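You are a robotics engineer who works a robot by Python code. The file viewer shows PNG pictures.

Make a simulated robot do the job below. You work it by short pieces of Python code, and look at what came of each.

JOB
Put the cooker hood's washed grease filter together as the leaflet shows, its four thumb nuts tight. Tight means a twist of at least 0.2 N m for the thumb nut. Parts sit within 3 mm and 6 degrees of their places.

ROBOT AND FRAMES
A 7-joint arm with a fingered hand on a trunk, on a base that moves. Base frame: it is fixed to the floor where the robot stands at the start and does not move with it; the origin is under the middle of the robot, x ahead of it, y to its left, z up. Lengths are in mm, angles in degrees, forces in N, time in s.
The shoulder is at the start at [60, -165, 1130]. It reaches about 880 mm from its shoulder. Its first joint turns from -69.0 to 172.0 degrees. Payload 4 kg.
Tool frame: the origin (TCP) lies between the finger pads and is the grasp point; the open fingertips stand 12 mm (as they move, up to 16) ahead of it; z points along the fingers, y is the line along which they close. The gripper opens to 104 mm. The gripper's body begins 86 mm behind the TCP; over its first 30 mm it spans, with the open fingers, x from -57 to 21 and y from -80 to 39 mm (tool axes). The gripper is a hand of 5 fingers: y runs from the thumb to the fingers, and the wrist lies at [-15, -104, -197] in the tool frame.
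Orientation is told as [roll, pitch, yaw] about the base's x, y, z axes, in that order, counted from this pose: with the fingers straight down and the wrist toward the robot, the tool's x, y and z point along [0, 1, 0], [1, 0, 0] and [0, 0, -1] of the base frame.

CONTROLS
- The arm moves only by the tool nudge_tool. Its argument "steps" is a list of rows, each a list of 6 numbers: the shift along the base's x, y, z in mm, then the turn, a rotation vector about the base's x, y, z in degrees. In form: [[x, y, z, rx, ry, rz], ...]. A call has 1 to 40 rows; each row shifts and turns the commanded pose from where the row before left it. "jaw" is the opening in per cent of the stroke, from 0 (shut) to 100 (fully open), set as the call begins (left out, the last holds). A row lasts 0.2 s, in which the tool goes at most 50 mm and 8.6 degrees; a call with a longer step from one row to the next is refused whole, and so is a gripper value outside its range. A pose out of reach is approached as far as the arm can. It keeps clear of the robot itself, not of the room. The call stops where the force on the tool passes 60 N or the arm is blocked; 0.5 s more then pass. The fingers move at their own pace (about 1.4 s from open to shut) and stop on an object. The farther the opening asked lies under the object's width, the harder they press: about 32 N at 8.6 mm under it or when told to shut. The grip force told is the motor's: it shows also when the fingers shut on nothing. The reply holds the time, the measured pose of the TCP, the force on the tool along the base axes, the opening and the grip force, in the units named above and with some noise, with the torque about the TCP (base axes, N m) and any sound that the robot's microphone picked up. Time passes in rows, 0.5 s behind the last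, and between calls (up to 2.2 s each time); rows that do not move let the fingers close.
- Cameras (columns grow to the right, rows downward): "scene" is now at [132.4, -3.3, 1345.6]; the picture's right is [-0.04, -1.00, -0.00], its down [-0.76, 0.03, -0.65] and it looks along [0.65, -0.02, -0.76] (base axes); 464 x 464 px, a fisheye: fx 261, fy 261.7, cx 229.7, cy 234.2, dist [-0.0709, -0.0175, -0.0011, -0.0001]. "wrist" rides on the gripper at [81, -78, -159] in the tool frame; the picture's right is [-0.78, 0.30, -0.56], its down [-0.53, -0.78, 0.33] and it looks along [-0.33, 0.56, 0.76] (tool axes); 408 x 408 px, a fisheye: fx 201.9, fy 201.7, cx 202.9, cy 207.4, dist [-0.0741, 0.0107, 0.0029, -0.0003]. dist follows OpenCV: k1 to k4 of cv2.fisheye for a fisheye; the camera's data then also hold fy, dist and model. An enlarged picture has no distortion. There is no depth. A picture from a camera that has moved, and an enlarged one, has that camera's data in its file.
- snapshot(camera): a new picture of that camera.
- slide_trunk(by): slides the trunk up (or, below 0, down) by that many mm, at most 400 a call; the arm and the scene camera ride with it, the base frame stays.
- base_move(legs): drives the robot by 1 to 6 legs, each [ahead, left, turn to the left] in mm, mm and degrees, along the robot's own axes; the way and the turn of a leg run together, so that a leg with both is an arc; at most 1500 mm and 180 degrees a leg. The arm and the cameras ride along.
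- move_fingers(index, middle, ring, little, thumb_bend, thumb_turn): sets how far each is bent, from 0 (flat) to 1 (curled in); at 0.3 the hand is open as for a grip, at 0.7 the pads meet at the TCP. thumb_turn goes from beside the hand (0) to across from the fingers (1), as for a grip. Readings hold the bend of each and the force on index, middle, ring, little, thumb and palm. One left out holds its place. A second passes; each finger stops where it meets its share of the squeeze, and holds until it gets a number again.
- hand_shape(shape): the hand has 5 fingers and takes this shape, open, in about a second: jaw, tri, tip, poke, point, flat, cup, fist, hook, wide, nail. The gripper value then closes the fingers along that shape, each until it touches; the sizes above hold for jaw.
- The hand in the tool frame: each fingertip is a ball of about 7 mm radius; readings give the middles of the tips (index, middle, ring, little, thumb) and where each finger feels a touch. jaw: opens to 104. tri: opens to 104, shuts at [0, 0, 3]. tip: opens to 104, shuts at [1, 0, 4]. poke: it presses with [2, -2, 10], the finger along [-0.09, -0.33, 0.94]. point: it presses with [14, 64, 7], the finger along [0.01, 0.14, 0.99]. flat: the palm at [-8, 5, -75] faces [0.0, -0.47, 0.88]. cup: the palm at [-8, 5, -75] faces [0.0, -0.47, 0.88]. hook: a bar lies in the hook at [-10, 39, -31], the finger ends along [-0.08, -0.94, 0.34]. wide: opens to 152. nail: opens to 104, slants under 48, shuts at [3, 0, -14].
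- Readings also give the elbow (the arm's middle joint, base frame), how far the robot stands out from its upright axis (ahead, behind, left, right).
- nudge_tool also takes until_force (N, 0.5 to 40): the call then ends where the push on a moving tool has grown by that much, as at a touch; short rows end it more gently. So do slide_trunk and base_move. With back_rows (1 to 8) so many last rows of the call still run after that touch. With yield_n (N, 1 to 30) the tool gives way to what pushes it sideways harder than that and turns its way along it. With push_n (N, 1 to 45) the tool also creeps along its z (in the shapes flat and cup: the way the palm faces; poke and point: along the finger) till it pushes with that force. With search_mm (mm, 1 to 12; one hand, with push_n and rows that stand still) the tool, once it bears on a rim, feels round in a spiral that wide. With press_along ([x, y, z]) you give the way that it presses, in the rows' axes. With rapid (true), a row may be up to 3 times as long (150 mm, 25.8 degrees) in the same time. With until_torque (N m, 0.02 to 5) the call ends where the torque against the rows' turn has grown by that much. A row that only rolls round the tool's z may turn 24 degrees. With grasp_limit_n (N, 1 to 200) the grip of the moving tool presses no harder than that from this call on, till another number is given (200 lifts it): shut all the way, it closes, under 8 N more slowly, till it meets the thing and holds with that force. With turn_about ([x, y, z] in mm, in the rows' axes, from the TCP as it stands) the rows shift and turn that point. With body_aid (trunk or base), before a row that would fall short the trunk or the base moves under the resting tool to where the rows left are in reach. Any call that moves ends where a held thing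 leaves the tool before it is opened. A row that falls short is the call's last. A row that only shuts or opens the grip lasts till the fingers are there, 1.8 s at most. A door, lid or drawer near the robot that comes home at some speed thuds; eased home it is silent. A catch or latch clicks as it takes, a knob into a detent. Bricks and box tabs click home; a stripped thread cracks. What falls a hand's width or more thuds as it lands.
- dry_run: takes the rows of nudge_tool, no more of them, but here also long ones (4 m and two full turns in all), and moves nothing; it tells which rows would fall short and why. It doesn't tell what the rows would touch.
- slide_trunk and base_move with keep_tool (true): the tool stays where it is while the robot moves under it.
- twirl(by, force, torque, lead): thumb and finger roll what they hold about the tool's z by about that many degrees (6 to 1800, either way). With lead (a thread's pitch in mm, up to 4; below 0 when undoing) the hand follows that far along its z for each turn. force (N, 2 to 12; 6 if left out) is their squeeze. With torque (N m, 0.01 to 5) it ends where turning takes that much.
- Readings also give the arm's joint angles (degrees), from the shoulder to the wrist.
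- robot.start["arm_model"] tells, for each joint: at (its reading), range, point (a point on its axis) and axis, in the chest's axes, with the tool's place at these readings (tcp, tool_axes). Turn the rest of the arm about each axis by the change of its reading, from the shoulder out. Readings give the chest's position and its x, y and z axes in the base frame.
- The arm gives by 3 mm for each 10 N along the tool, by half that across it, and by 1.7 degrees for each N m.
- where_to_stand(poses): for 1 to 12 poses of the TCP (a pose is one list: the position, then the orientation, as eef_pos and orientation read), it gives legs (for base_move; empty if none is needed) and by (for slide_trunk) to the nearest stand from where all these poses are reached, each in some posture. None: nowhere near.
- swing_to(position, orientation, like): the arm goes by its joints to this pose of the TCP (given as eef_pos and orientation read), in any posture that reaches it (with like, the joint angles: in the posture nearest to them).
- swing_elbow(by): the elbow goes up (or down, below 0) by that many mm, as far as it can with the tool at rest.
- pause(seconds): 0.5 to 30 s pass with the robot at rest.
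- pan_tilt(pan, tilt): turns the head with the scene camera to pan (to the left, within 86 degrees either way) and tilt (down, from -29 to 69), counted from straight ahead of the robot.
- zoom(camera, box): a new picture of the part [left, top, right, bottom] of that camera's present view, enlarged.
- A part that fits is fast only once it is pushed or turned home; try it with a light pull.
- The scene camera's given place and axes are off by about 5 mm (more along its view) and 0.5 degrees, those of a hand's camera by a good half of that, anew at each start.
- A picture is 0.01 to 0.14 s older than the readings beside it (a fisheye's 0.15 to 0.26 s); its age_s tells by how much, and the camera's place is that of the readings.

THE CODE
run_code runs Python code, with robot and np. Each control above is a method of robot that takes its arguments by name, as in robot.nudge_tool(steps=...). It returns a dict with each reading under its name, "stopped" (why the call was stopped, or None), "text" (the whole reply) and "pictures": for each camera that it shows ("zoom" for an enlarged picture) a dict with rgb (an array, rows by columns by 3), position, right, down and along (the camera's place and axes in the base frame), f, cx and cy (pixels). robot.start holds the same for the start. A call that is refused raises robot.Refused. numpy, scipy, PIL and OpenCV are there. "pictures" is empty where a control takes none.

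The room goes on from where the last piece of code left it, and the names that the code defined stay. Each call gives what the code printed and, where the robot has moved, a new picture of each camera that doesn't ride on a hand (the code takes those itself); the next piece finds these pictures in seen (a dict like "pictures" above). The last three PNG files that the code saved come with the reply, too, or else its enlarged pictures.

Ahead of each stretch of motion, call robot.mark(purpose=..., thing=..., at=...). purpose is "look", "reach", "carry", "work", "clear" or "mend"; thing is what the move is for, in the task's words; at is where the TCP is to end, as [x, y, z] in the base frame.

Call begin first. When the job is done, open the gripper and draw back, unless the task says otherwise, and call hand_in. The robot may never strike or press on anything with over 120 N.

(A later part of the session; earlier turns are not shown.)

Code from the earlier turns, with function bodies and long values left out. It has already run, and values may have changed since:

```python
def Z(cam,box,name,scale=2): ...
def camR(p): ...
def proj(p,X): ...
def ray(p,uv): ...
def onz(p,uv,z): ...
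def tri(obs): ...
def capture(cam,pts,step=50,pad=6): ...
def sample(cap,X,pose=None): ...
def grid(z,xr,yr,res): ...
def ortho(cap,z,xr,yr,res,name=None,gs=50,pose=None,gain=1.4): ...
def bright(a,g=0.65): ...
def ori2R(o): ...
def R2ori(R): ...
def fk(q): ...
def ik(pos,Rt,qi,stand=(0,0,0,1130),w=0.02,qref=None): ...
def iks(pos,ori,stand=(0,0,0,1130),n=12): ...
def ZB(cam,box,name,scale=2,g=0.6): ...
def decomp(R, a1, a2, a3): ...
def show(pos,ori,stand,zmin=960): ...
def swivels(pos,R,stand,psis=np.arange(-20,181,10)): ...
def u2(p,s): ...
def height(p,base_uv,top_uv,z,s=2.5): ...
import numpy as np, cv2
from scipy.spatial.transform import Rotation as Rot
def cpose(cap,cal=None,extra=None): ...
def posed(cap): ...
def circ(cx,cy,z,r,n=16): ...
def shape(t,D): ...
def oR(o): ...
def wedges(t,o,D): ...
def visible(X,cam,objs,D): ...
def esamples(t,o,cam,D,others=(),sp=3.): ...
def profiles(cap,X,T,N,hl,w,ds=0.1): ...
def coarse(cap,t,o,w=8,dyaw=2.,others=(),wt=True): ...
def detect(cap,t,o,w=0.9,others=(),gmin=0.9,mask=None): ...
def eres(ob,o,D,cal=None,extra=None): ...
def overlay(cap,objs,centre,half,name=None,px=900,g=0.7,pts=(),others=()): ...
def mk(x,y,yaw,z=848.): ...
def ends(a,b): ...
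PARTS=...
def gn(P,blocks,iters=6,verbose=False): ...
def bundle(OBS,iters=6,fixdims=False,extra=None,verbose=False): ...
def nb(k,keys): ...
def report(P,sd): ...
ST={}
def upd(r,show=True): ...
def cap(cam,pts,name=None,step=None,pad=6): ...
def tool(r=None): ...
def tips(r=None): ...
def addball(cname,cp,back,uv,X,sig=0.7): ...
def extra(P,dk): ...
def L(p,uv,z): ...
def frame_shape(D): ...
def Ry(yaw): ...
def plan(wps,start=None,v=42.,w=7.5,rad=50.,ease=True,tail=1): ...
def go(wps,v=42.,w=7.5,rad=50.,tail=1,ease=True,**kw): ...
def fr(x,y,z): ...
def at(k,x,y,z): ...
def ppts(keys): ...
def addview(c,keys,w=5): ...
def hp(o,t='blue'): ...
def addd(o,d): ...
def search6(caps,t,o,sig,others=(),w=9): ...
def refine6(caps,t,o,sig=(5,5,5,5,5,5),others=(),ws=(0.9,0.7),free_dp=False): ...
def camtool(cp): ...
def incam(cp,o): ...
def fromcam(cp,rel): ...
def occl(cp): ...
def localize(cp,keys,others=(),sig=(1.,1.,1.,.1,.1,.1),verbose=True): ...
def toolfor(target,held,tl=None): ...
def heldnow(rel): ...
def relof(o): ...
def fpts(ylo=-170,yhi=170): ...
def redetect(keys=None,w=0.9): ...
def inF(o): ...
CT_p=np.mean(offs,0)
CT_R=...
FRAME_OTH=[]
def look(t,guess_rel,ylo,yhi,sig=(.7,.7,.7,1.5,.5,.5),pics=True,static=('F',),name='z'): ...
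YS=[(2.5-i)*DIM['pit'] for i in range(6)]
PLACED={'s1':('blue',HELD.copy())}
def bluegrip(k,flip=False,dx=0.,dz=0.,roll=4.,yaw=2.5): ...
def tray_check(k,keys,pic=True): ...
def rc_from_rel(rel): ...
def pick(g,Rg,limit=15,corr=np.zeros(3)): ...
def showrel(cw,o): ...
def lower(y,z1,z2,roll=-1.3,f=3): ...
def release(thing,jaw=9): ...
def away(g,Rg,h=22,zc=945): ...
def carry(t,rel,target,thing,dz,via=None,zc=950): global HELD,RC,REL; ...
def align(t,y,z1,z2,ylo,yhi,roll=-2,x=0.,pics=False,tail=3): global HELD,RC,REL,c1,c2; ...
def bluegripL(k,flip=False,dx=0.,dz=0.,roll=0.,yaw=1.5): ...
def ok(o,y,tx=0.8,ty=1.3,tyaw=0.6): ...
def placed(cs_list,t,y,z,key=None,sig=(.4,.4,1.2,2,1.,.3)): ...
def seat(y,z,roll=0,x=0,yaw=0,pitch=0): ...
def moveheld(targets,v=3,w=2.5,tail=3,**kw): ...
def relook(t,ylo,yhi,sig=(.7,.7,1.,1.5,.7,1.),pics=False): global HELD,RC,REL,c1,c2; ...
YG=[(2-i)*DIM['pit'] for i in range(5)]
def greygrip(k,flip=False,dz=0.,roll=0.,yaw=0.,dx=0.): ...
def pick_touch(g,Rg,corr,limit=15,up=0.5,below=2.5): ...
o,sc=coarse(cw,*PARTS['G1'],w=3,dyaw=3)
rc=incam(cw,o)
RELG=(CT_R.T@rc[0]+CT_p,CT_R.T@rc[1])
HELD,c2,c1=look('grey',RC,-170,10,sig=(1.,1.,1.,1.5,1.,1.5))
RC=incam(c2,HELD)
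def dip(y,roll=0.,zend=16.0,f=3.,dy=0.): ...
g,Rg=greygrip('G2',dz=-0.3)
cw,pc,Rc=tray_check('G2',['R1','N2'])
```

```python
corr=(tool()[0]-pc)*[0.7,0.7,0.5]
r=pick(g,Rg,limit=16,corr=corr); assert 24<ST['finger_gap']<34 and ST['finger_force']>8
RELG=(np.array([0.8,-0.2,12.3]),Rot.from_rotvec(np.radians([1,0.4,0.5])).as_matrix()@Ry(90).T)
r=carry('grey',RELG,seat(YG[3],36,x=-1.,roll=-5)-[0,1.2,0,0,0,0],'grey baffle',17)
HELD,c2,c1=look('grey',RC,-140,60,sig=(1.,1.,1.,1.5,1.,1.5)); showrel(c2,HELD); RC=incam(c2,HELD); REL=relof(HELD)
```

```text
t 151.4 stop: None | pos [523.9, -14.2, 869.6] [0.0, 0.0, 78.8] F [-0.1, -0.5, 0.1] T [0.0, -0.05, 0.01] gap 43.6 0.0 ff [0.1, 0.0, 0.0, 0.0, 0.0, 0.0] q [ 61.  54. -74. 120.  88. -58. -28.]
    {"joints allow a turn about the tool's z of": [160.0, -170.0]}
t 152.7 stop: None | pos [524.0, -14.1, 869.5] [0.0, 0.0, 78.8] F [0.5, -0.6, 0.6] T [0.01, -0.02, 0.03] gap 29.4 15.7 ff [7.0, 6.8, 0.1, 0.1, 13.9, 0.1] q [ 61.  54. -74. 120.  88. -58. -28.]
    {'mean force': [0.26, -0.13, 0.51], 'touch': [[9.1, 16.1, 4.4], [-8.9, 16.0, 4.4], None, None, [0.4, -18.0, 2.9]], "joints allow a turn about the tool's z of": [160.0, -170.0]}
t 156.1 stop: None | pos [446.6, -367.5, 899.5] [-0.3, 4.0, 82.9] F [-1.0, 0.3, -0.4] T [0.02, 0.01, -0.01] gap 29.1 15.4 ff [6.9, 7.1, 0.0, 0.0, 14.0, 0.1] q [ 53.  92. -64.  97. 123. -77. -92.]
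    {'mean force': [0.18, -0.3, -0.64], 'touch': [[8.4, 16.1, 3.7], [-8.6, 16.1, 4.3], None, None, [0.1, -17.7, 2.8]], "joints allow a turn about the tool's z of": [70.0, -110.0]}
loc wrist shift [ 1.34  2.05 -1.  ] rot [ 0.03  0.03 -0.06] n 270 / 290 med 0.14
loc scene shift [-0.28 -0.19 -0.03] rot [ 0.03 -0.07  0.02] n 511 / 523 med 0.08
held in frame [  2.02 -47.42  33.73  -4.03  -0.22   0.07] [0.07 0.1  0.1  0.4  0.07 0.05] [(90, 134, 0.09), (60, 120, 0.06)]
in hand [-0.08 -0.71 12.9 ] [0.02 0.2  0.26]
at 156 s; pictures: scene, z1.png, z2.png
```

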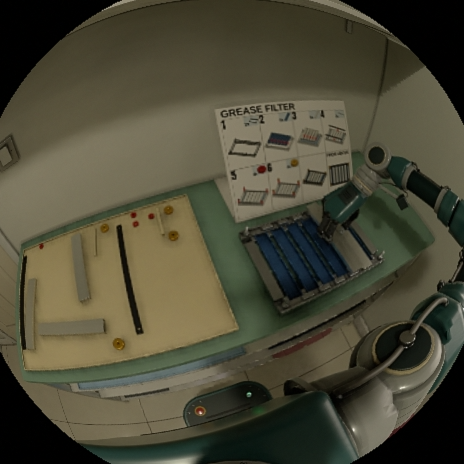

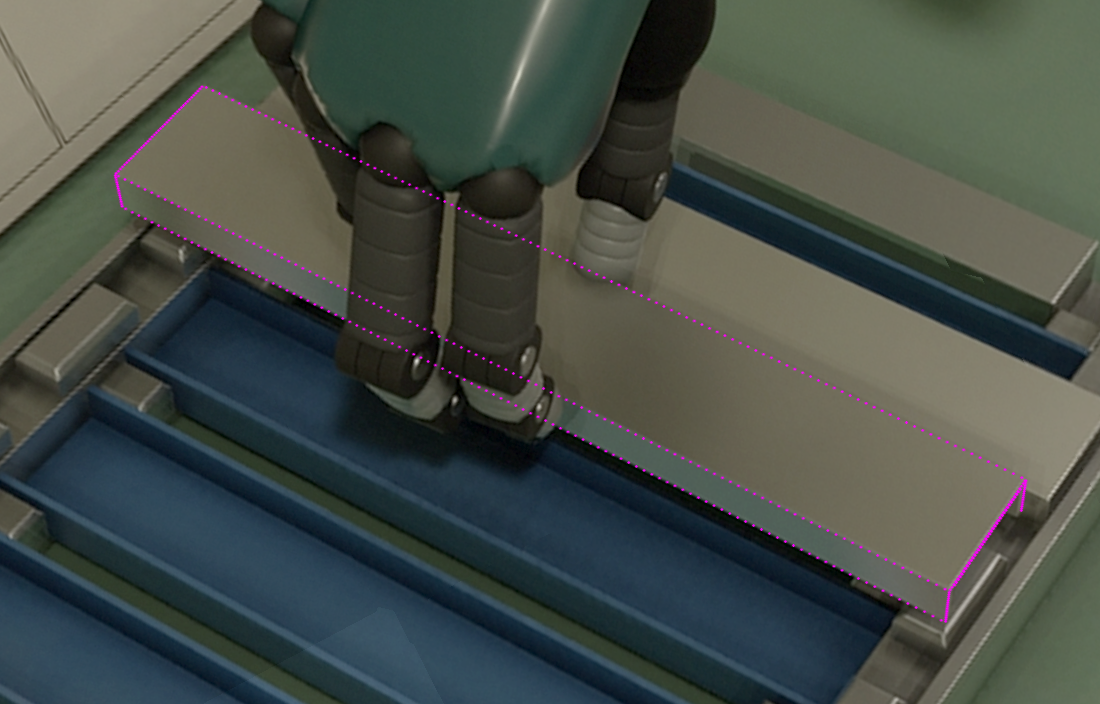

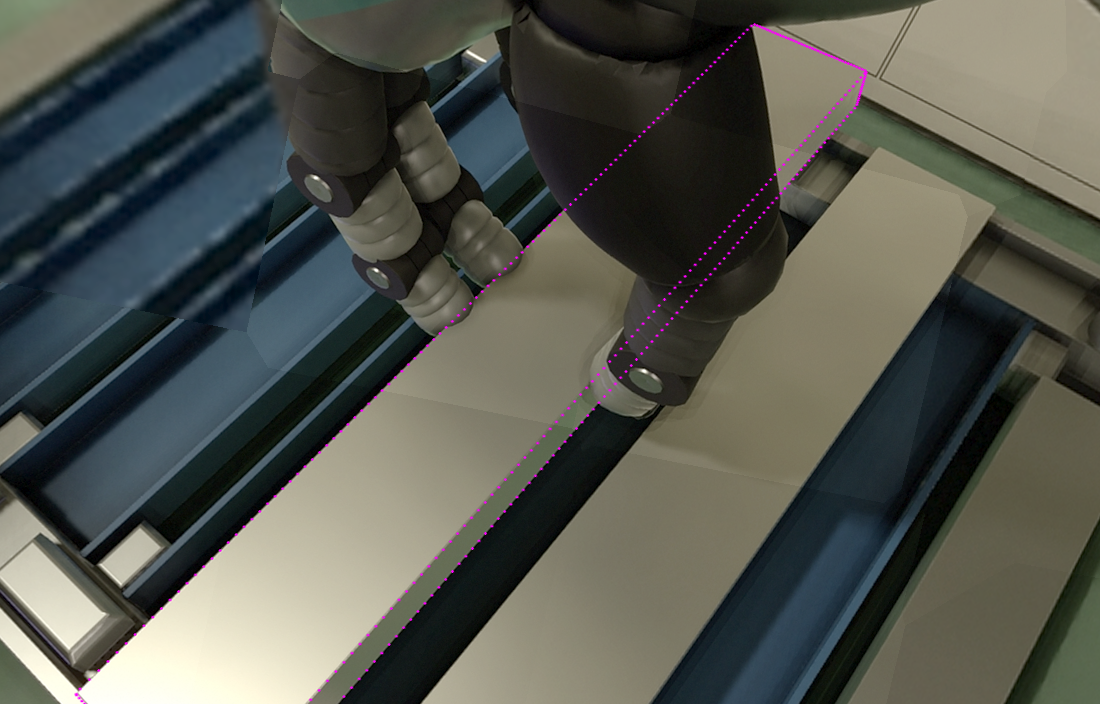

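```python
def dip2(y,roll=-4.,zend=17.3,f=3.,dy=0.):
    y=y+dy
    T=[seat(y,29.5,roll=roll,x=-0.6,pitch=1.2),seat(y,22.7,roll=roll,x=-0.6,pitch=1.2),seat(y,22.4,roll=roll,x=0.5,pitch=1.2),seat(y,20.2,roll=roll,x=0.4,pitch=0.2),seat(y,zend,roll=roll,x=0.2,pitch=0)]
    return moveheld(T,v=[2.5,2.3,0.7,1.2,1.5],tail=1,until_force=f)
dip2(YG[3],dy=0.3)
relook('grey',-140,60,sig=(.7,.7,1.5,1.5,1.,.7),pics=False)
overlay(c2,[('grey',HELD)],HELD[:3],(125,80),'z1.png',1100);
```

```text
t 158.9 stop: None | pos [445.1, -364.7, 883.9] [0.1, 4.2, 83.0] F [-0.9, -0.9, -0.7] T [0.0, 0.02, 0.02] gap 29.1 16.0 ff [6.6, 6.9, 0.0, 0.0, 14.6, 0.0] q [ 51.  91. -65.  96. 123. -76. -92.]
    {'touch': [[8.9, 15.7, 3.9], [-7.6, 15.8, 4.2], None, None, [0.6, -18.3, 3.3]], "joints allow a turn about the tool's z of": [60.0, -110.0]}
loc wrist shift [ 1.12  2.04 -1.29] rot [-0.06  0.05  0.07] n 281 / 283 med 0.13
loc scene shift [-0.28 -0.18 -0.06] rot [ 0.03 -0.06  0.02] n 493 / 505 med 0.09
held in frame [  0.25 -45.76  18.83  -4.87  -0.29   0.01] [0.06 0.08 0.09 0.32 0.07 0.05] [(102, 133, 0.12), (59, 120, 0.04)]
in hand [-0.07 -0.98 12.71] [ 0.63 -0.47  0.38]
at 159 s; pictures: scene, z1.png
```

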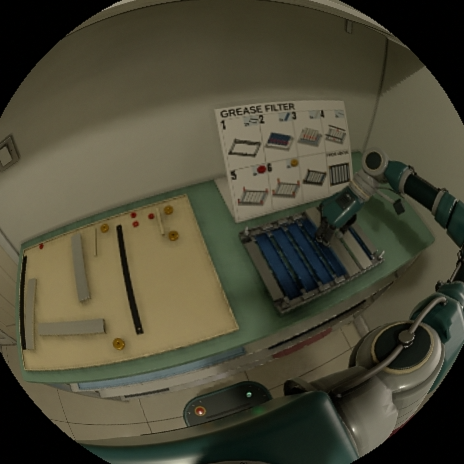

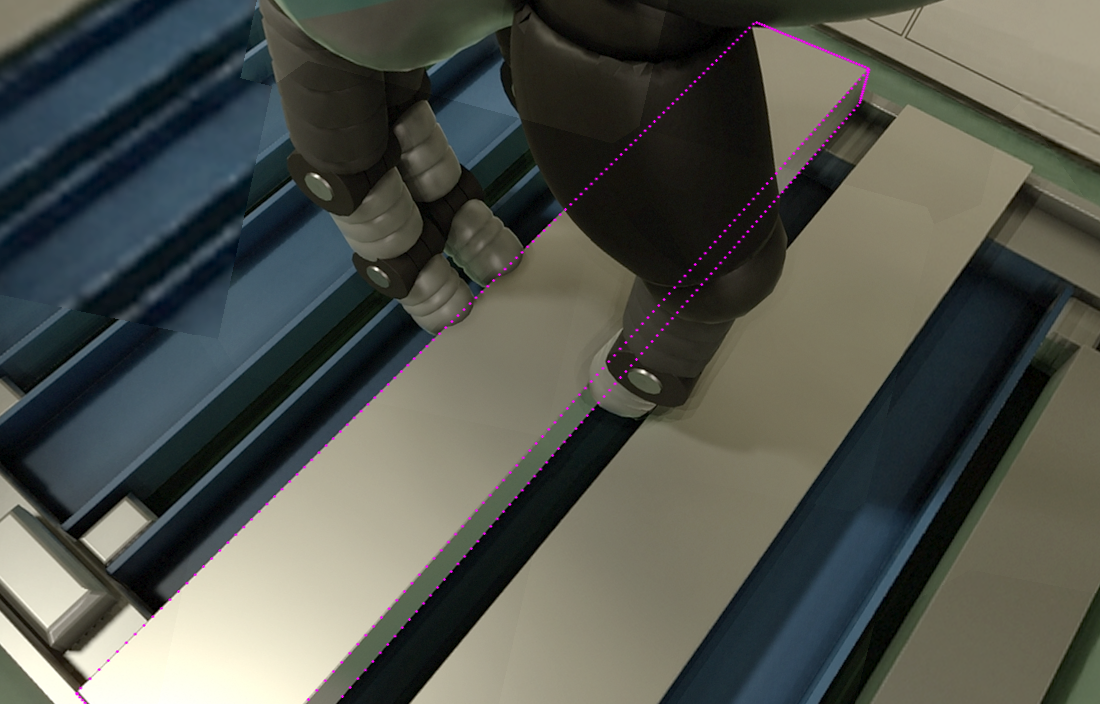

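```python
def letgo_gap(jaw=39):
    release('grey baffle',jaw=jaw)
    d=oR(PARTS['F'][1])@np.array([0,-1,0.])
    return upd(robot.nudge_tool(steps=[list(d*0.6+[0,0,1.5])+[0,0,0],list(d*0.8+[0,0,2.5])+[0,0,0],list(d*.6+[0,0,4])+[0,0,0],[0,0,10,0,0,0],[0,0,12,0,0,0],[0]*6]))
def survey(items,ylo,yhi,pic=True):
    pts=np.concatenate([hp(seat(y,z),t) for t,y,z in items])
    cw=cap('wrist',np.r_[pts,fpts(ylo,yhi)],step=65); cs=cap('scene',np.r_[pts,fpts()],step=55)
    oth=[(t,seat(y,z)) for t,y,z in items]
    for c in (cw,cs): localize(c,['F'],oth+FRAME_OTH)
    out=[placed([cw,cs],t,y,z,sig=(.4,.4,1.2,2.5,1.,.3)) for t,y,z in items]
    if pic: overlay(cs,[(it[0],o) for it,o in zip(items,out)],fr(0,0,15),(200,130),'z1.png',1200,others=[PARTS['F']]+FRAME_OTH)
    return out,cw,cs
letgo_gap()
out,cw,cs=survey([('grey',YG[3],17.1),('grey',YG[4],17.1),('blue',YS[0],4.05),('blue',YS[1],4.05),('blue',YS[2],4.05)],-170,170)
```

```text
t 160.4 stop: None | pos [446.1, -361.7, 883.6] [0.3, 4.1, 83.1] F [0.6, 3.7, 1.7] T [-0.02, 0.0, -0.01] gap 39.1 0.2 ff [0.1, 0.0, 0.0, 0.0, 6.7, 0.0] q [ 51.  91. -65.  97. 123. -76. -92.]
    {'mean force': [0.44, 0.86, 0.66], 'touch': [None, None, None, None, [3.2, -31.8, 4.7]], "joints allow a turn about the tool's z of": [60.0, -110.0]}
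t 162.1 stop: None | pos [442.9, -365.1, 914.3] [-0.1, 4.3, 82.9] F [0.2, -0.8, 0.1] T [-0.01, 0.01, 0.02] gap 40.4 0.0 ff [0.0, 0.0, 0.1, 0.0, 0.0, 0.0] q [ 53.  92. -62.  98. 123. -79. -91.]
    {"joints allow a turn about the tool's z of": [70.0, -110.0]}
loc wrist shift [ 1.48  1.6  -0.11] rot [-0.01  0.08 -0.03] n 373 / 403 med 0.14
loc scene shift [-0.3  -0.09 -0.54] rot [ 0.05 -0.04  0.  ] n 539 / 571 med 0.11
placed [  0.16 -45.87  17.    -0.48   0.07  -0.06] [0.07 0.07 0.08 0.29 0.06 0.05] [(67, 120, 0.05), (105, 132, 0.09)]
placed [  0.19 -92.35  16.69  -0.01   0.1   -0.  ] [0.08 0.06 0.11 0.28 0.08 0.04] [(92, 114, 0.13), (86, 130, 0.11)]
placed [ -0.37 114.92   4.06  -0.02  -0.01  -0.17] [0.08 0.05 0.06 0.19 0.07 0.04] [(98, 153, 0.06), (132, 136, 0.06)]
placed [-0.22 68.73  4.15 -0.07  0.    0.12] [0.09 0.06 0.06 0.21 0.06 0.04] [(91, 155, 0.06), (127, 135, 0.06)]
placed [-0.32 23.44  4.24  0.   -0.01  0.05] [0.11 0.05 0.06 0.21 0.06 0.04] [(92, 159, 0.07), (132, 134, 0.05)]
at 162 s; pictures: scene, z1.png
```

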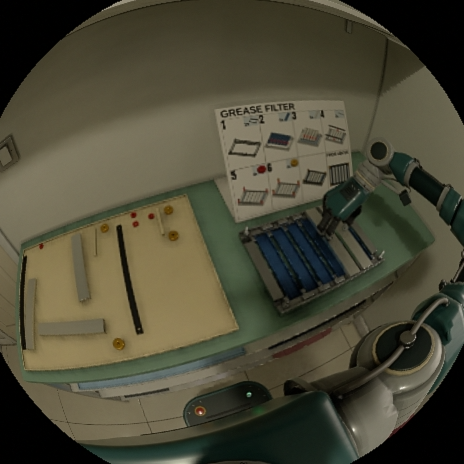

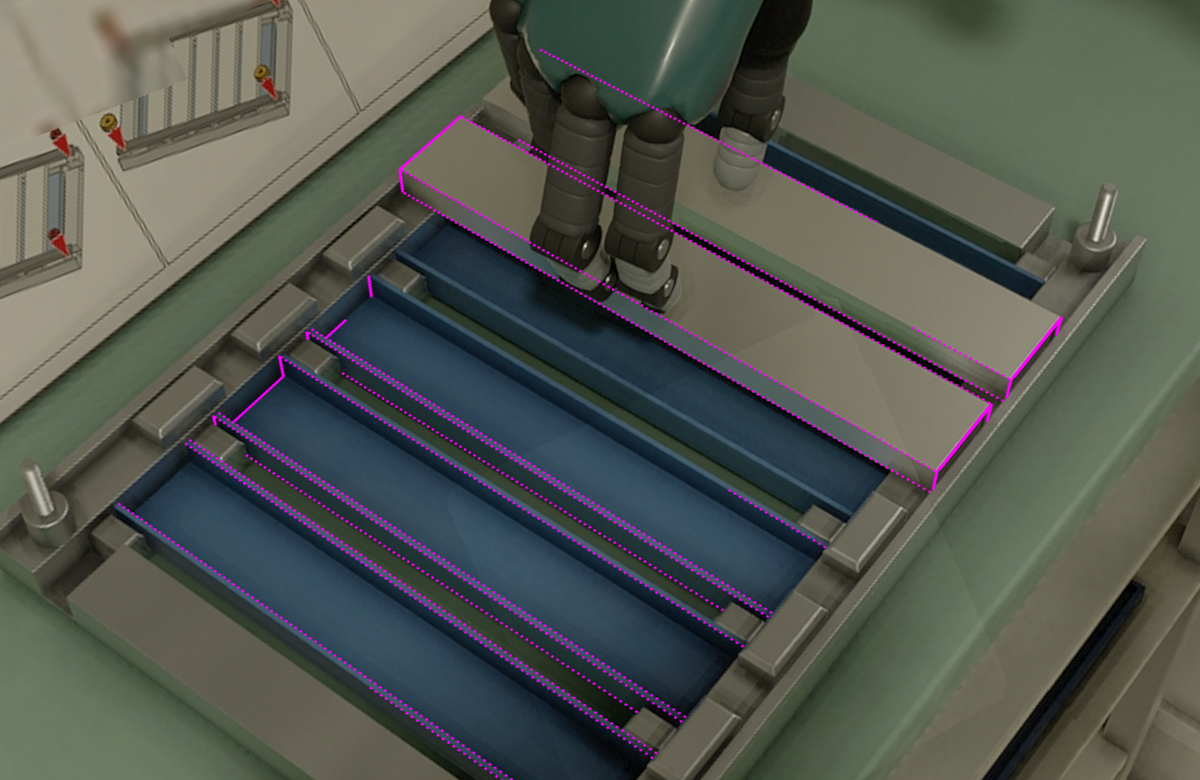

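```python
PLACED['g4']=('grey',out[0].copy()); FRAME_OTH.append(PLACED['g4'])
g,Rg=greygrip('G3',dz=-0.3)
robot.mark(purpose='reach',thing='grey baffle',at=g.round(1).tolist())
p,R=tool(); step=Rot.from_euler('z',-6.9,degrees=True).apply([0,172,0])
mid=np.r_[(g-step)[:2],930]
r=go([(p+[3,10,36],None,30),(mid,Rg)],tail=0,jaw=42)
r=upd(robot.base_move(legs=[[0,172,0]])); print(r['robot x, y, heading'])
r=go([(g+[0.7,-1.8,22],Rg)],v=25,tail=2)
cw,pc,Rc=tray_check('G3',['G4','G5'])
print('off',pc-(g+[0,0,22]))
```

```text
t 165.6 stop: None | pos [687.6, 78.6, 929.0] [0.0, -0.2, 88.0] F [-0.7, -0.1, -0.1] T [-0.03, -0.01, 0.0] gap 42.9 0.1 ff [0.0, 0.0, 0.1, 0.0, 0.0, 0.0] q [ 74.  23. -71.  79.  98. -72. -45.]
    {"joints allow a turn about the tool's z of": [210.0, -120.0]}
t 167.5 stop: None | pos [709.7, 249.0, 928.8] [0.0, -0.2, 88.0] F [0.4, -0.3, -0.7] T [0.02, 0.02, 0.0] gap 42.9 0.0 ff [0.0, 0.0, 0.0, 0.1, 0.0, 0.0] q [ 74.  23. -71.  79.  98. -72. -45.]
[145.1, 253.9, -7.0]
t 169.6 stop: None | pos [705.5, 247.7, 891.9] [0.0, -0.2, 87.9] F [0.4, -0.7, 0.0] T [-0.02, -0.04, 0.0] gap 42.9 0.0 ff [0.0, 0.0, 0.1, 0.1, 0.0, 0.2] q [ 70.  23. -72.  79.  96. -69. -47.]
    {'mean force': [-0.05, 0.0, -0.14], "joints allow a turn about the tool's z of": [210.0, -120.0]}
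loc wrist shift [0.05 0.2  0.3 ] rot [ 0.11 -0.03  0.13] n 297 / 325 med 0.1
tool by camera [705.96 249.61 891.7 ] reading [705.5 247.7 891.9]
off [-0.87 -0.36  0.58]
at 170 s; pictures: scene, z1.png
```

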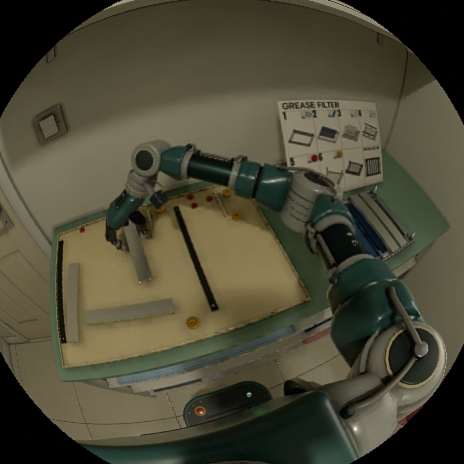

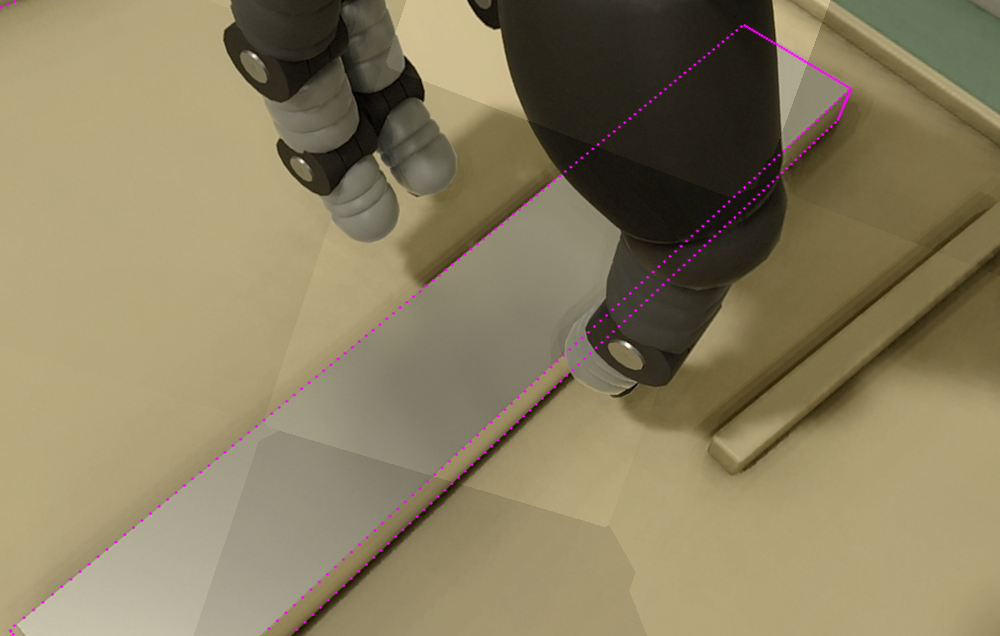

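```python
corr=(tool()[0]-pc)*[0.7,0.7,0.5]
r=pick(g,Rg,limit=16,corr=corr); assert 24<ST['finger_gap']<34 and ST['finger_force']>8
RELG=(np.array([0.3,-0.5,12.7]),Rot.from_rotvec(np.radians([0.5,0.3,0.3])).as_matrix()@Ry(90).T)
r=carry('grey',RELG,seat(YG[2],37,x=-1.5,roll=-4)-[0,0.5,0,0,0,0],'grey baffle',18)
HELD,c2,c1=look('grey',RC,-90,110,sig=(1.,1.,1.,1.5,1.,1.5)); showrel(c2,HELD); RC=incam(c2,HELD); REL=relof(HELD)
```

```text
t 171.1 stop: None | pos [707.6, 248.5, 868.0] [0.4, 0.2, 88.2] F [0.8, -0.2, -0.5] T [-0.01, -0.02, -0.03] gap 42.9 0.1 ff [0.1, 0.0, 0.0, 0.0, 0.0, 0.0] q [ 68.  22. -73.  77.  95. -68. -49.]
    {"joints allow a turn about the tool's z of": [210.0, -110.0]}
t 172.8 stop: None | pos [707.6, 248.5, 867.9] [0.4, 0.1, 88.2] F [0.0, -0.7, 0.4] T [0.01, 0.02, 0.0] gap 28.1 15.7 ff [7.9, 7.4, 0.0, 0.0, 15.3, 0.0] q [ 68.  22. -72.  77.  95. -68. -49.]
    {'mean force': [-0.04, 0.08, 0.0], 'touch': [[8.8, 17.0, 3.8], [-8.4, 16.2, 3.2], None, None, [0.3, -16.8, 2.7]], "joints allow a turn about the tool's z of": [210.0, -110.0]}
t 178.1 stop: None | pos [451.0, -319.5, 901.3] [-0.7, 3.8, 82.8] F [-0.1, 0.4, -1.4] T [0.03, 0.01, 0.02] gap 28.1 16.4 ff [8.0, 7.0, 0.0, 0.1, 14.9, 0.0] q [  52.   88.  -61.   71.  123.  -91. -110.]
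    {'mean force': [-0.05, 0.12, -0.64], 'touch': [[7.9, 17.6, 3.2], [-9.2, 15.8, 3.8], None, None, [-0.5, -18.3, 2.0]], "joints allow a turn about the tool's z of": [90.0, -80.0]}
loc wrist shift [ 0.89  1.61 -0.82] rot [ 0.07  0.09 -0.03] n 257 / 273 med 0.16
loc scene shift [-0.58 -0.45 -0.76] rot [ 0.04 -0.03 -0.03] n 498 / 543 med 0.11
held in frame [ 2.21  2.   37.21 -4.21 -1.7   0.13] [0.06 0.1  0.09 0.33 0.06 0.06] [(101, 134, 0.09), (60, 120, 0.07)]
in hand [-1.65 -0.25 11.71] [ 0.52 -0.89  0.2 ]
at 178 s; pictures: scene, z1.png, z2.png
```

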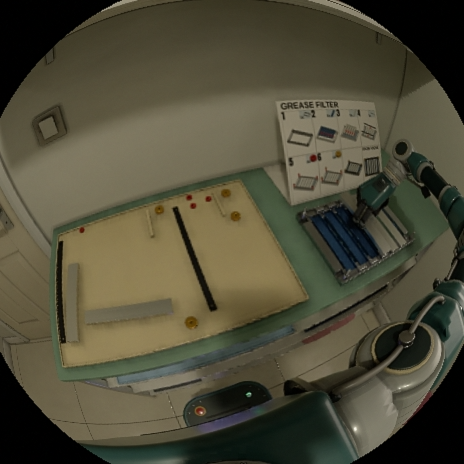

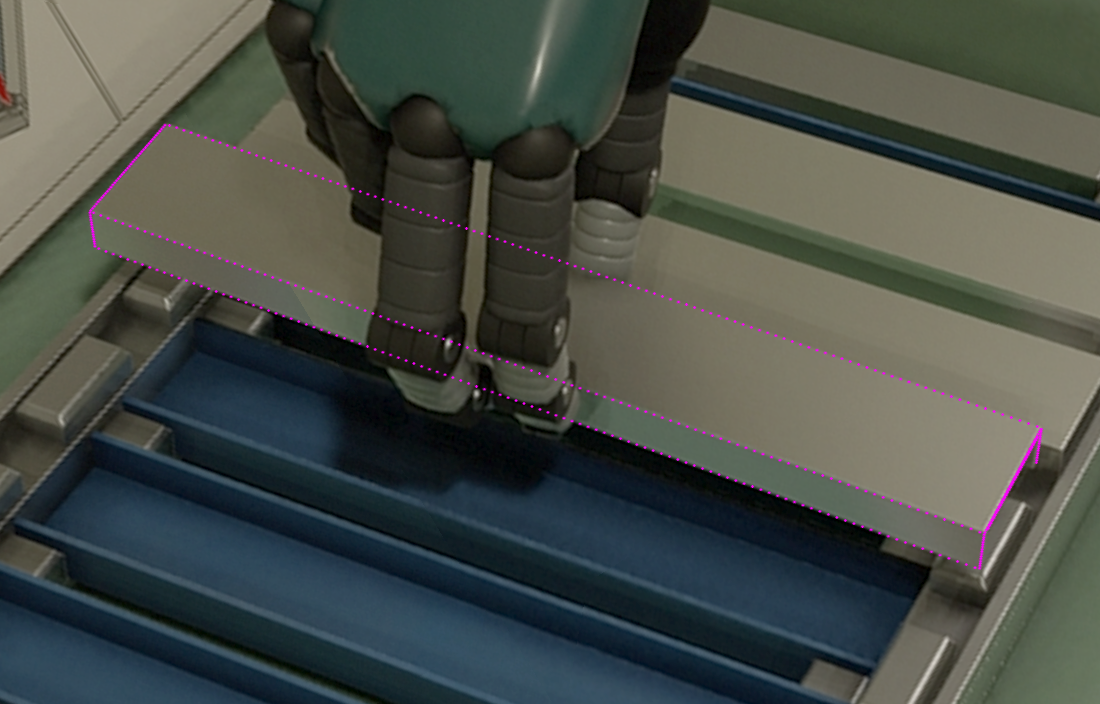

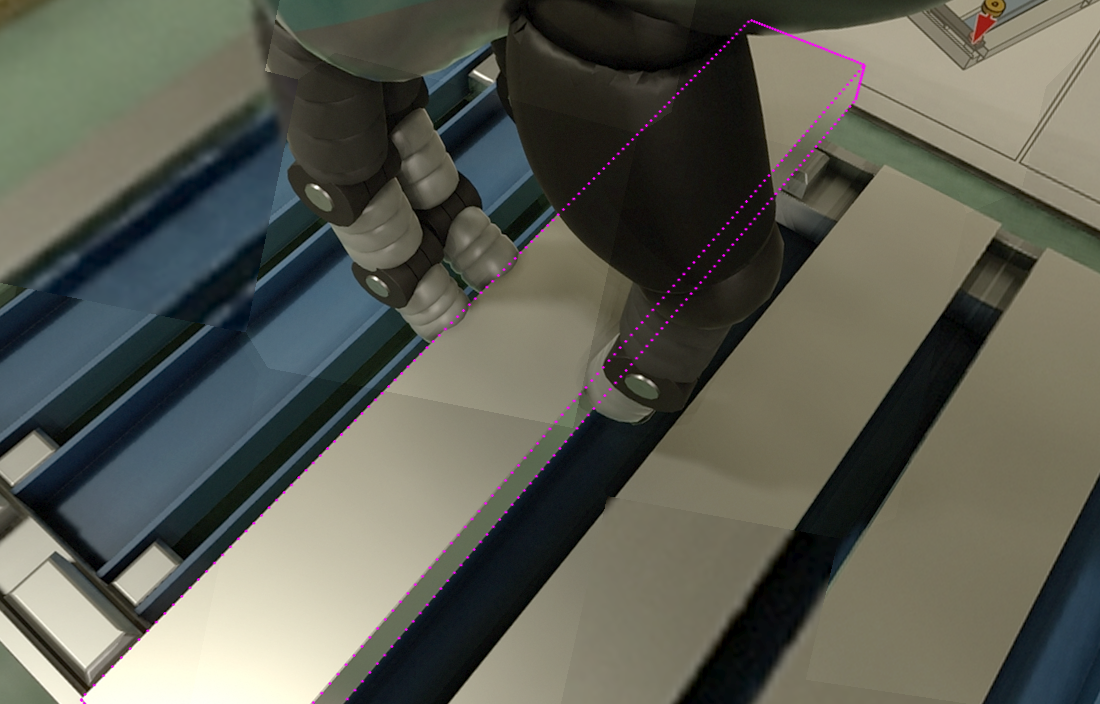

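```python
dip2(YG[2],dy=0.3,zend=17.6)
relook('grey',-90,110,sig=(.7,.7,1.5,1.5,1.,.7),pics=False)
f=inF(HELD)
if f[2]<20.3 and abs(f[4])<0.8 and abs(f[0])<0.7:
    letgo_gap()
    out,cw,cs=survey([('grey',YG[2],17.),('grey',YG[3],17.)],-120,110)
```

```text
t 180.3 stop: stopped in row 9: the force on the tool changed by as much as was asked; the commanded pose now lies on the row's line, as far along as the tool got | pos [449.2, -319.6, 887.6] [2.0, 3.5, 83.1] F [-0.3, 0.5, 2.2] T [-0.01, -0.02, 0.02] gap 27.5 16.0 ff [8.2, 7.9, 0.0, 0.1, 15.6, 0.0] q [  51.   86.  -61.   68.  122.  -94. -110.]
    {'touch': [[8.4, 15.4, 3.8], [-8.5, 17.1, 4.3], None, None, [-1.4, -17.5, 2.7]], "joints allow a turn about the tool's z of": [90.0, -80.0], 'stopped in row 9': "the force on the tool changed by as much as was asked; the commanded pose now lies on the row's line, as far along as the tool got"}
loc wrist shift [-0.09  0.09 -0.52] rot [-0.02  0.05  0.04] n 228 / 218 med 0.17
loc scene shift [-0.67 -0.24 -0.77] rot [ 0.04 -0.03 -0.03] n 482 / 525 med 0.11
held in frame [-0.21 -0.11 24.78 -4.17  0.6   1.76] [0.06 0.08 0.08 0.29 0.06 0.06] [(101, 134, 0.09), (62, 120, 0.04)]
in hand [-1.85 -0.24 11.39] [ 0.75 -1.55 -1.32]
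at 180 s; pictures: scene, z1.png
```

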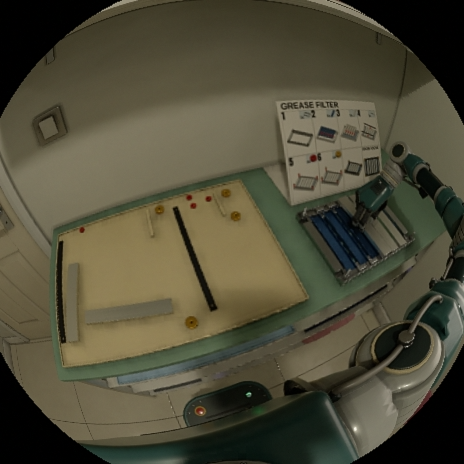

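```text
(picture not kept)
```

```python
robot.mark(purpose='mend',thing='grey baffle',at=(tool()[0]+[0,0,4]).round(1).tolist())
moveheld([seat(0,29,roll=-4.2,pitch=0.6,x=-0.3,yaw=1.3)],v=2.5,tail=3)
relook('grey',-90,110,sig=(.7,.7,1.,1.5,1.,1.),pics=False)
overlay(c2,[('grey',HELD)],HELD[:3],(125,80),'z1.png',1100);
```

```text
t 181.4 stop: None | pos [449.2, -319.3, 891.1] [2.2, 3.4, 82.6] F [0.1, -0.1, -0.3] T [0.02, -0.03, 0.0] gap 27.5 15.9 ff [8.2, 7.2, 0.0, 0.1, 15.5, 0.0] q [  51.   86.  -61.   68.  122.  -94. -109.]
    {'mean force': [0.07, 0.23, -0.68], 'touch': [[8.2, 16.5, 5.0], [-9.7, 16.0, 4.0], None, None, [-0.1, -19.0, 3.4]], "joints allow a turn about the tool's z of": [90.0, -80.0]}
loc wrist shift [2.36 1.77 0.21] rot [-0.01  0.14  0.01] n 229 / 240 med 0.15
loc scene shift [-0.83 -0.16 -0.64] rot [ 0.05 -0.04 -0.03] n 484 / 524 med 0.11
held in frame [-0.71 -0.09 27.06 -4.04  1.33  0.51] [0.07 0.1  0.1  0.37 0.06 0.06] [(92, 134, 0.12), (61, 120, 0.08)]
in hand [-1.53 -0.24 11.67] [ 0.67 -0.81 -0.63]
at 181 s; pictures: scene, z1.png
```

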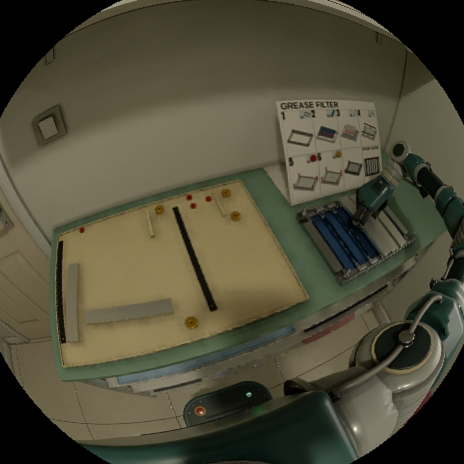

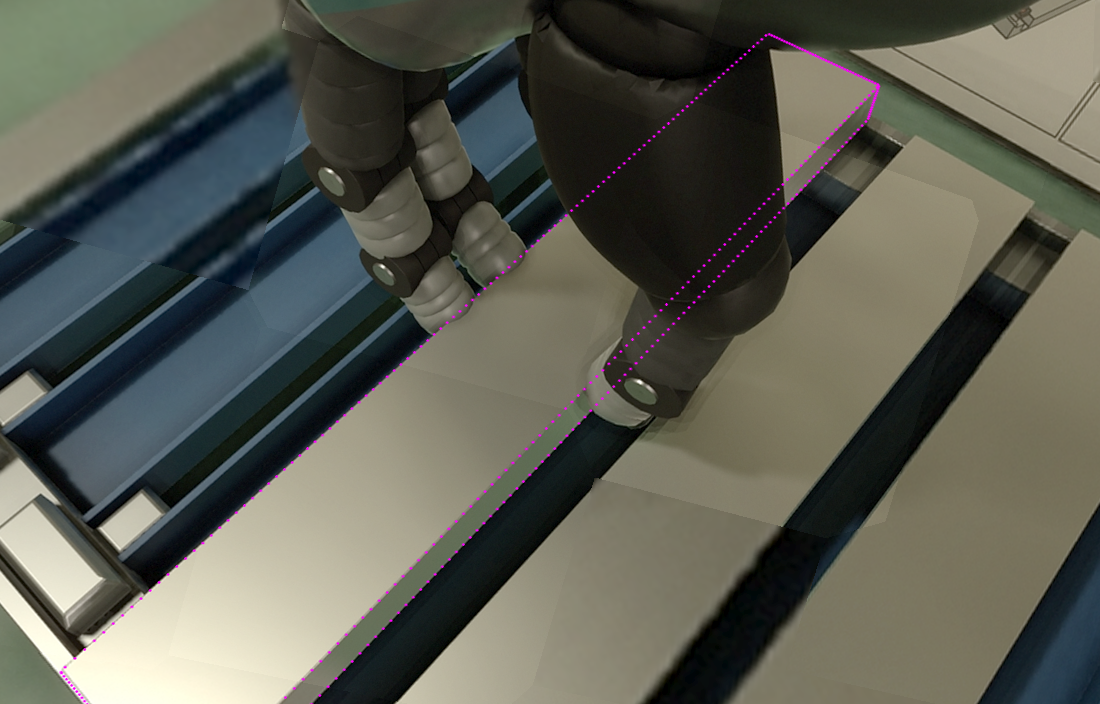

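```python
robot.mark(purpose='carry',thing='grey baffle',at=(tool()[0]-[0,0,8]).round(1).tolist())
def dip3(y,z0,roll=-4.,zend=17.6,f=3.,yaw=-0.1):
    T=[seat(y,z0,roll=roll,x=-0.6,pitch=1.0,yaw=yaw),seat(y,z0-0.1,roll=roll,x=-0.6,pitch=1.0,yaw=yaw),seat(y,22.9,roll=roll,x=-0.6,pitch=1.0,yaw=yaw),seat(y,22.6,roll=roll,x=0.4,pitch=1.0,yaw=yaw),seat(y,20.2,roll=roll,x=0.3,pitch=0.2),seat(y,zend,roll=roll,x=0.2,pitch=0)]
    return moveheld(T,v=[2.5,1,1.5,0.7,1.2,1.5],tail=1,until_force=f)
def finish_grey(i,ylo,yhi):
    global out,cw,cs
    relook('grey',ylo,yhi,sig=(.7,.7,1.5,1.5,1.,.7),pics=False)
    f=inF(HELD)
    if f[2]<20.5 and abs(f[4])<0.8 and abs(f[0])<0.7:
        letgo_gap()
        out,cw,cs=survey([('grey',YG[i],17.),('grey',YG[i+1],17.)],ylo-30,yhi)
        PLACED['g%d'%(i+1)]=('grey',out[0].copy()); FRAME_OTH.append(PLACED['g%d'%(i+1)])
dip3(YG[2]+0.1,27)
finish_grey(2,-90,110)
```

```text
t 184.4 stop: None | pos [449.0, -320.8, 883.1] [1.1, 3.1, 81.9] F [-0.2, 0.3, -0.5] T [-0.04, 0.01, 0.06] gap 27.5 15.5 ff [8.2, 7.6, 0.0, 0.0, 17.3, 0.0] q [  50.   86.  -61.   68.  124.  -91. -111.]
    {'touch': [[7.5, 16.0, 4.0], [-9.1, 16.8, 4.3], None, None, [0.8, -18.4, 1.8]], "joints allow a turn about the tool's z of": [90.0, -80.0]}
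loc wrist shift [ 2.03  1.57 -1.55] rot [0.03 0.1  0.02] n 199 / 204 med 0.17
loc scene shift [-0.63 -0.23 -0.63] rot [ 0.03 -0.03 -0.03] n 480 / 523 med 0.11
held in frame [-0.41 -0.1  18.11 -4.14  0.2  -0.16] [0.06 0.08 0.08 0.28 0.06 0.06] [(102, 130, 0.1), (60, 120, 0.05)]
in hand [-1.51 -0.19 11.69] [ 0.94 -0.9  -0.62]
t 185.9 stop: None | pos [450.0, -317.4, 883.0] [1.0, 3.0, 81.9] F [0.7, 5.2, -0.1] T [0.01, -0.02, -0.06] gap 37.7 0.2 ff [0.1, 0.0, 0.0, 0.1, 17.7, 0.0] q [  50.   86.  -61.   68.  124.  -91. -110.]
    {'mean force': [-0.03, 2.64, -0.37], 'touch': [None, None, None, None, [3.8, -28.4, 5.2]], "joints allow a turn about the tool's z of": [90.0, -80.0]}
t 187.6 stop: None | pos [447.6, -322.9, 911.8] [1.1, 3.2, 81.7] F [0.4, -0.3, 0.8] T [0.02, -0.02, -0.03] gap 40.0 0.1 ff [0.0, 0.1, 0.0, 0.1, 0.0, 0.1] q [  52.   88.  -59.   69.  123.  -94. -108.]
    {"joints allow a turn about the tool's z of": [90.0, -80.0]}
loc wrist shift [1.18 3.41 0.08] rot [0.07 0.11 0.05] n 282 / 311 med 0.16
loc scene shift [-0.07  1.3  -0.63] rot [0.03 0.01 0.02] n 481 / 525 med 0.12
placed [-0.18  0.09 16.66 -0.65  0.06  0.05] [0.07 0.07 0.08 0.26 0.06 0.06] [(65, 120, 0.12), (118, 127, 0.11)]
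placed [  0.47 -46.11  19.75 -12.34  -0.19   0.38] [0.12 0.31 0.41 0.69 0.18 0.13] [(16, 120, 0.28), (73, 129, 0.13)]
at 188 s; pictures: scene, z1.png
```

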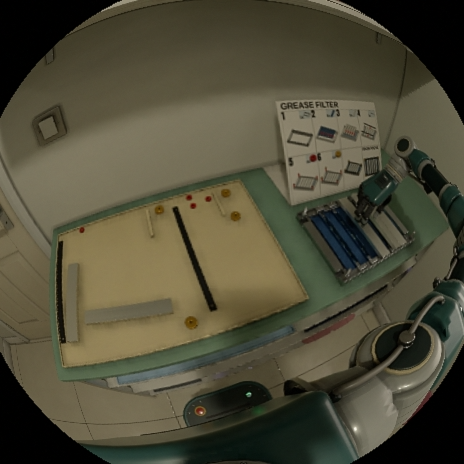

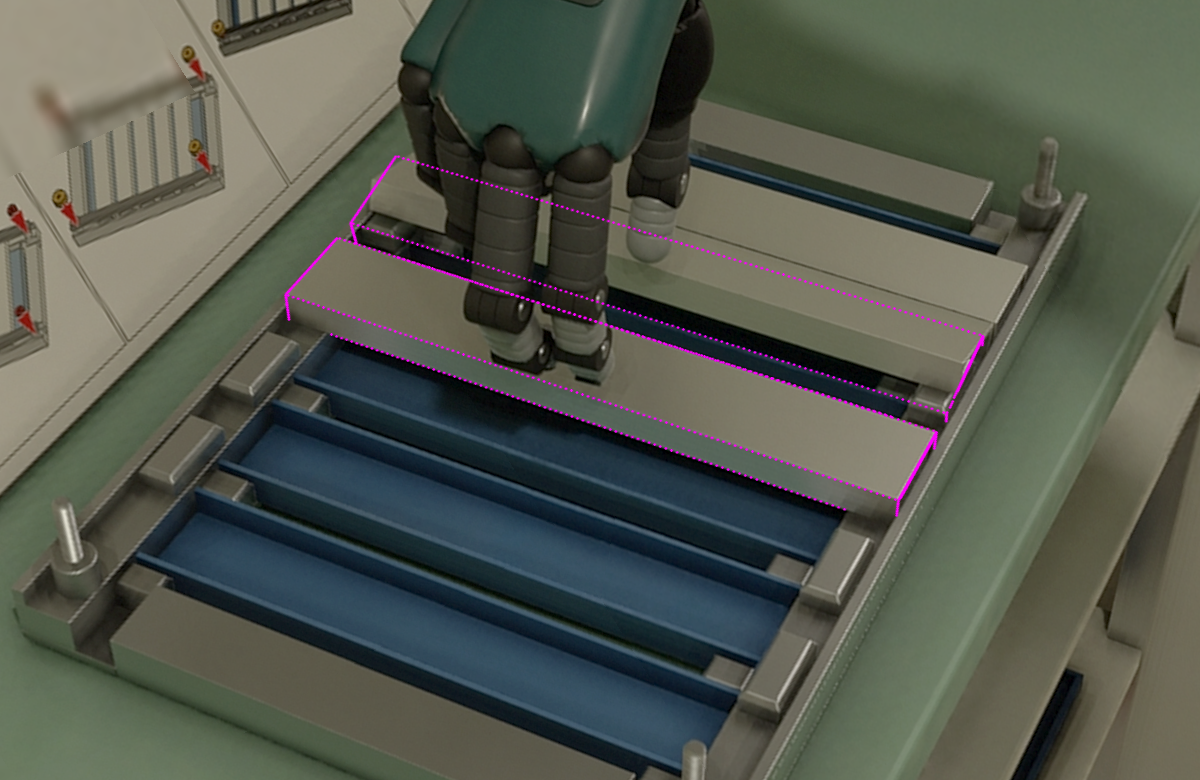

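```python
FRAME_OTH[:]=[v for k,v in PLACED.items() if k!='g4']
g0=seat(YG[3]-10,21,roll=12)
for c in (cw,cs): localize(c,['F'],[('grey',g0)]+FRAME_OTH)
oth=[PARTS['F']]+FRAME_OTH
o,sc=search6([cw,cs],'grey',g0,[.5,3,1.5,5,.5,1],others=oth,w=12); o,sd,q=refine6([cw,cs],'grey',o,others=oth); print(inF(o),sd,q)
o5=placed([cw,cs],'grey',YG[4],17.)
overlay(cw,[('grey',o)],fr(0,-55,25),(130,85),'z1.png',1200); overlay(cs,[],fr(-100,-50,22),(45,35),'z2.png',900); overlay(cw,[],fr(100,-55,22),(40,35),'z3.png',900);
OD=o
```

```text
loc wrist shift [1.19 3.48 0.08] rot [0.07 0.1  0.05] n 288 / 307 med 0.16
loc scene shift [-0.2   1.33 -0.67] rot [0.04 0.01 0.02] n 501 / 542 med 0.13
[  0.69 -55.74  20.71  14.4    0.02   0.16] [0.07 0.07 0.07 0.21 0.05 0.05] [(77, 116, 0.04), (97, 134, 0.08)]
placed [  0.12 -92.52  16.71  -0.11   0.15  -0.02] [0.07 0.06 0.09 0.25 0.06 0.04] [(114, 114, 0.07), (61, 130, 0.09)]
at 188 s; pictures: z1.png, z2.png, z3.png
```

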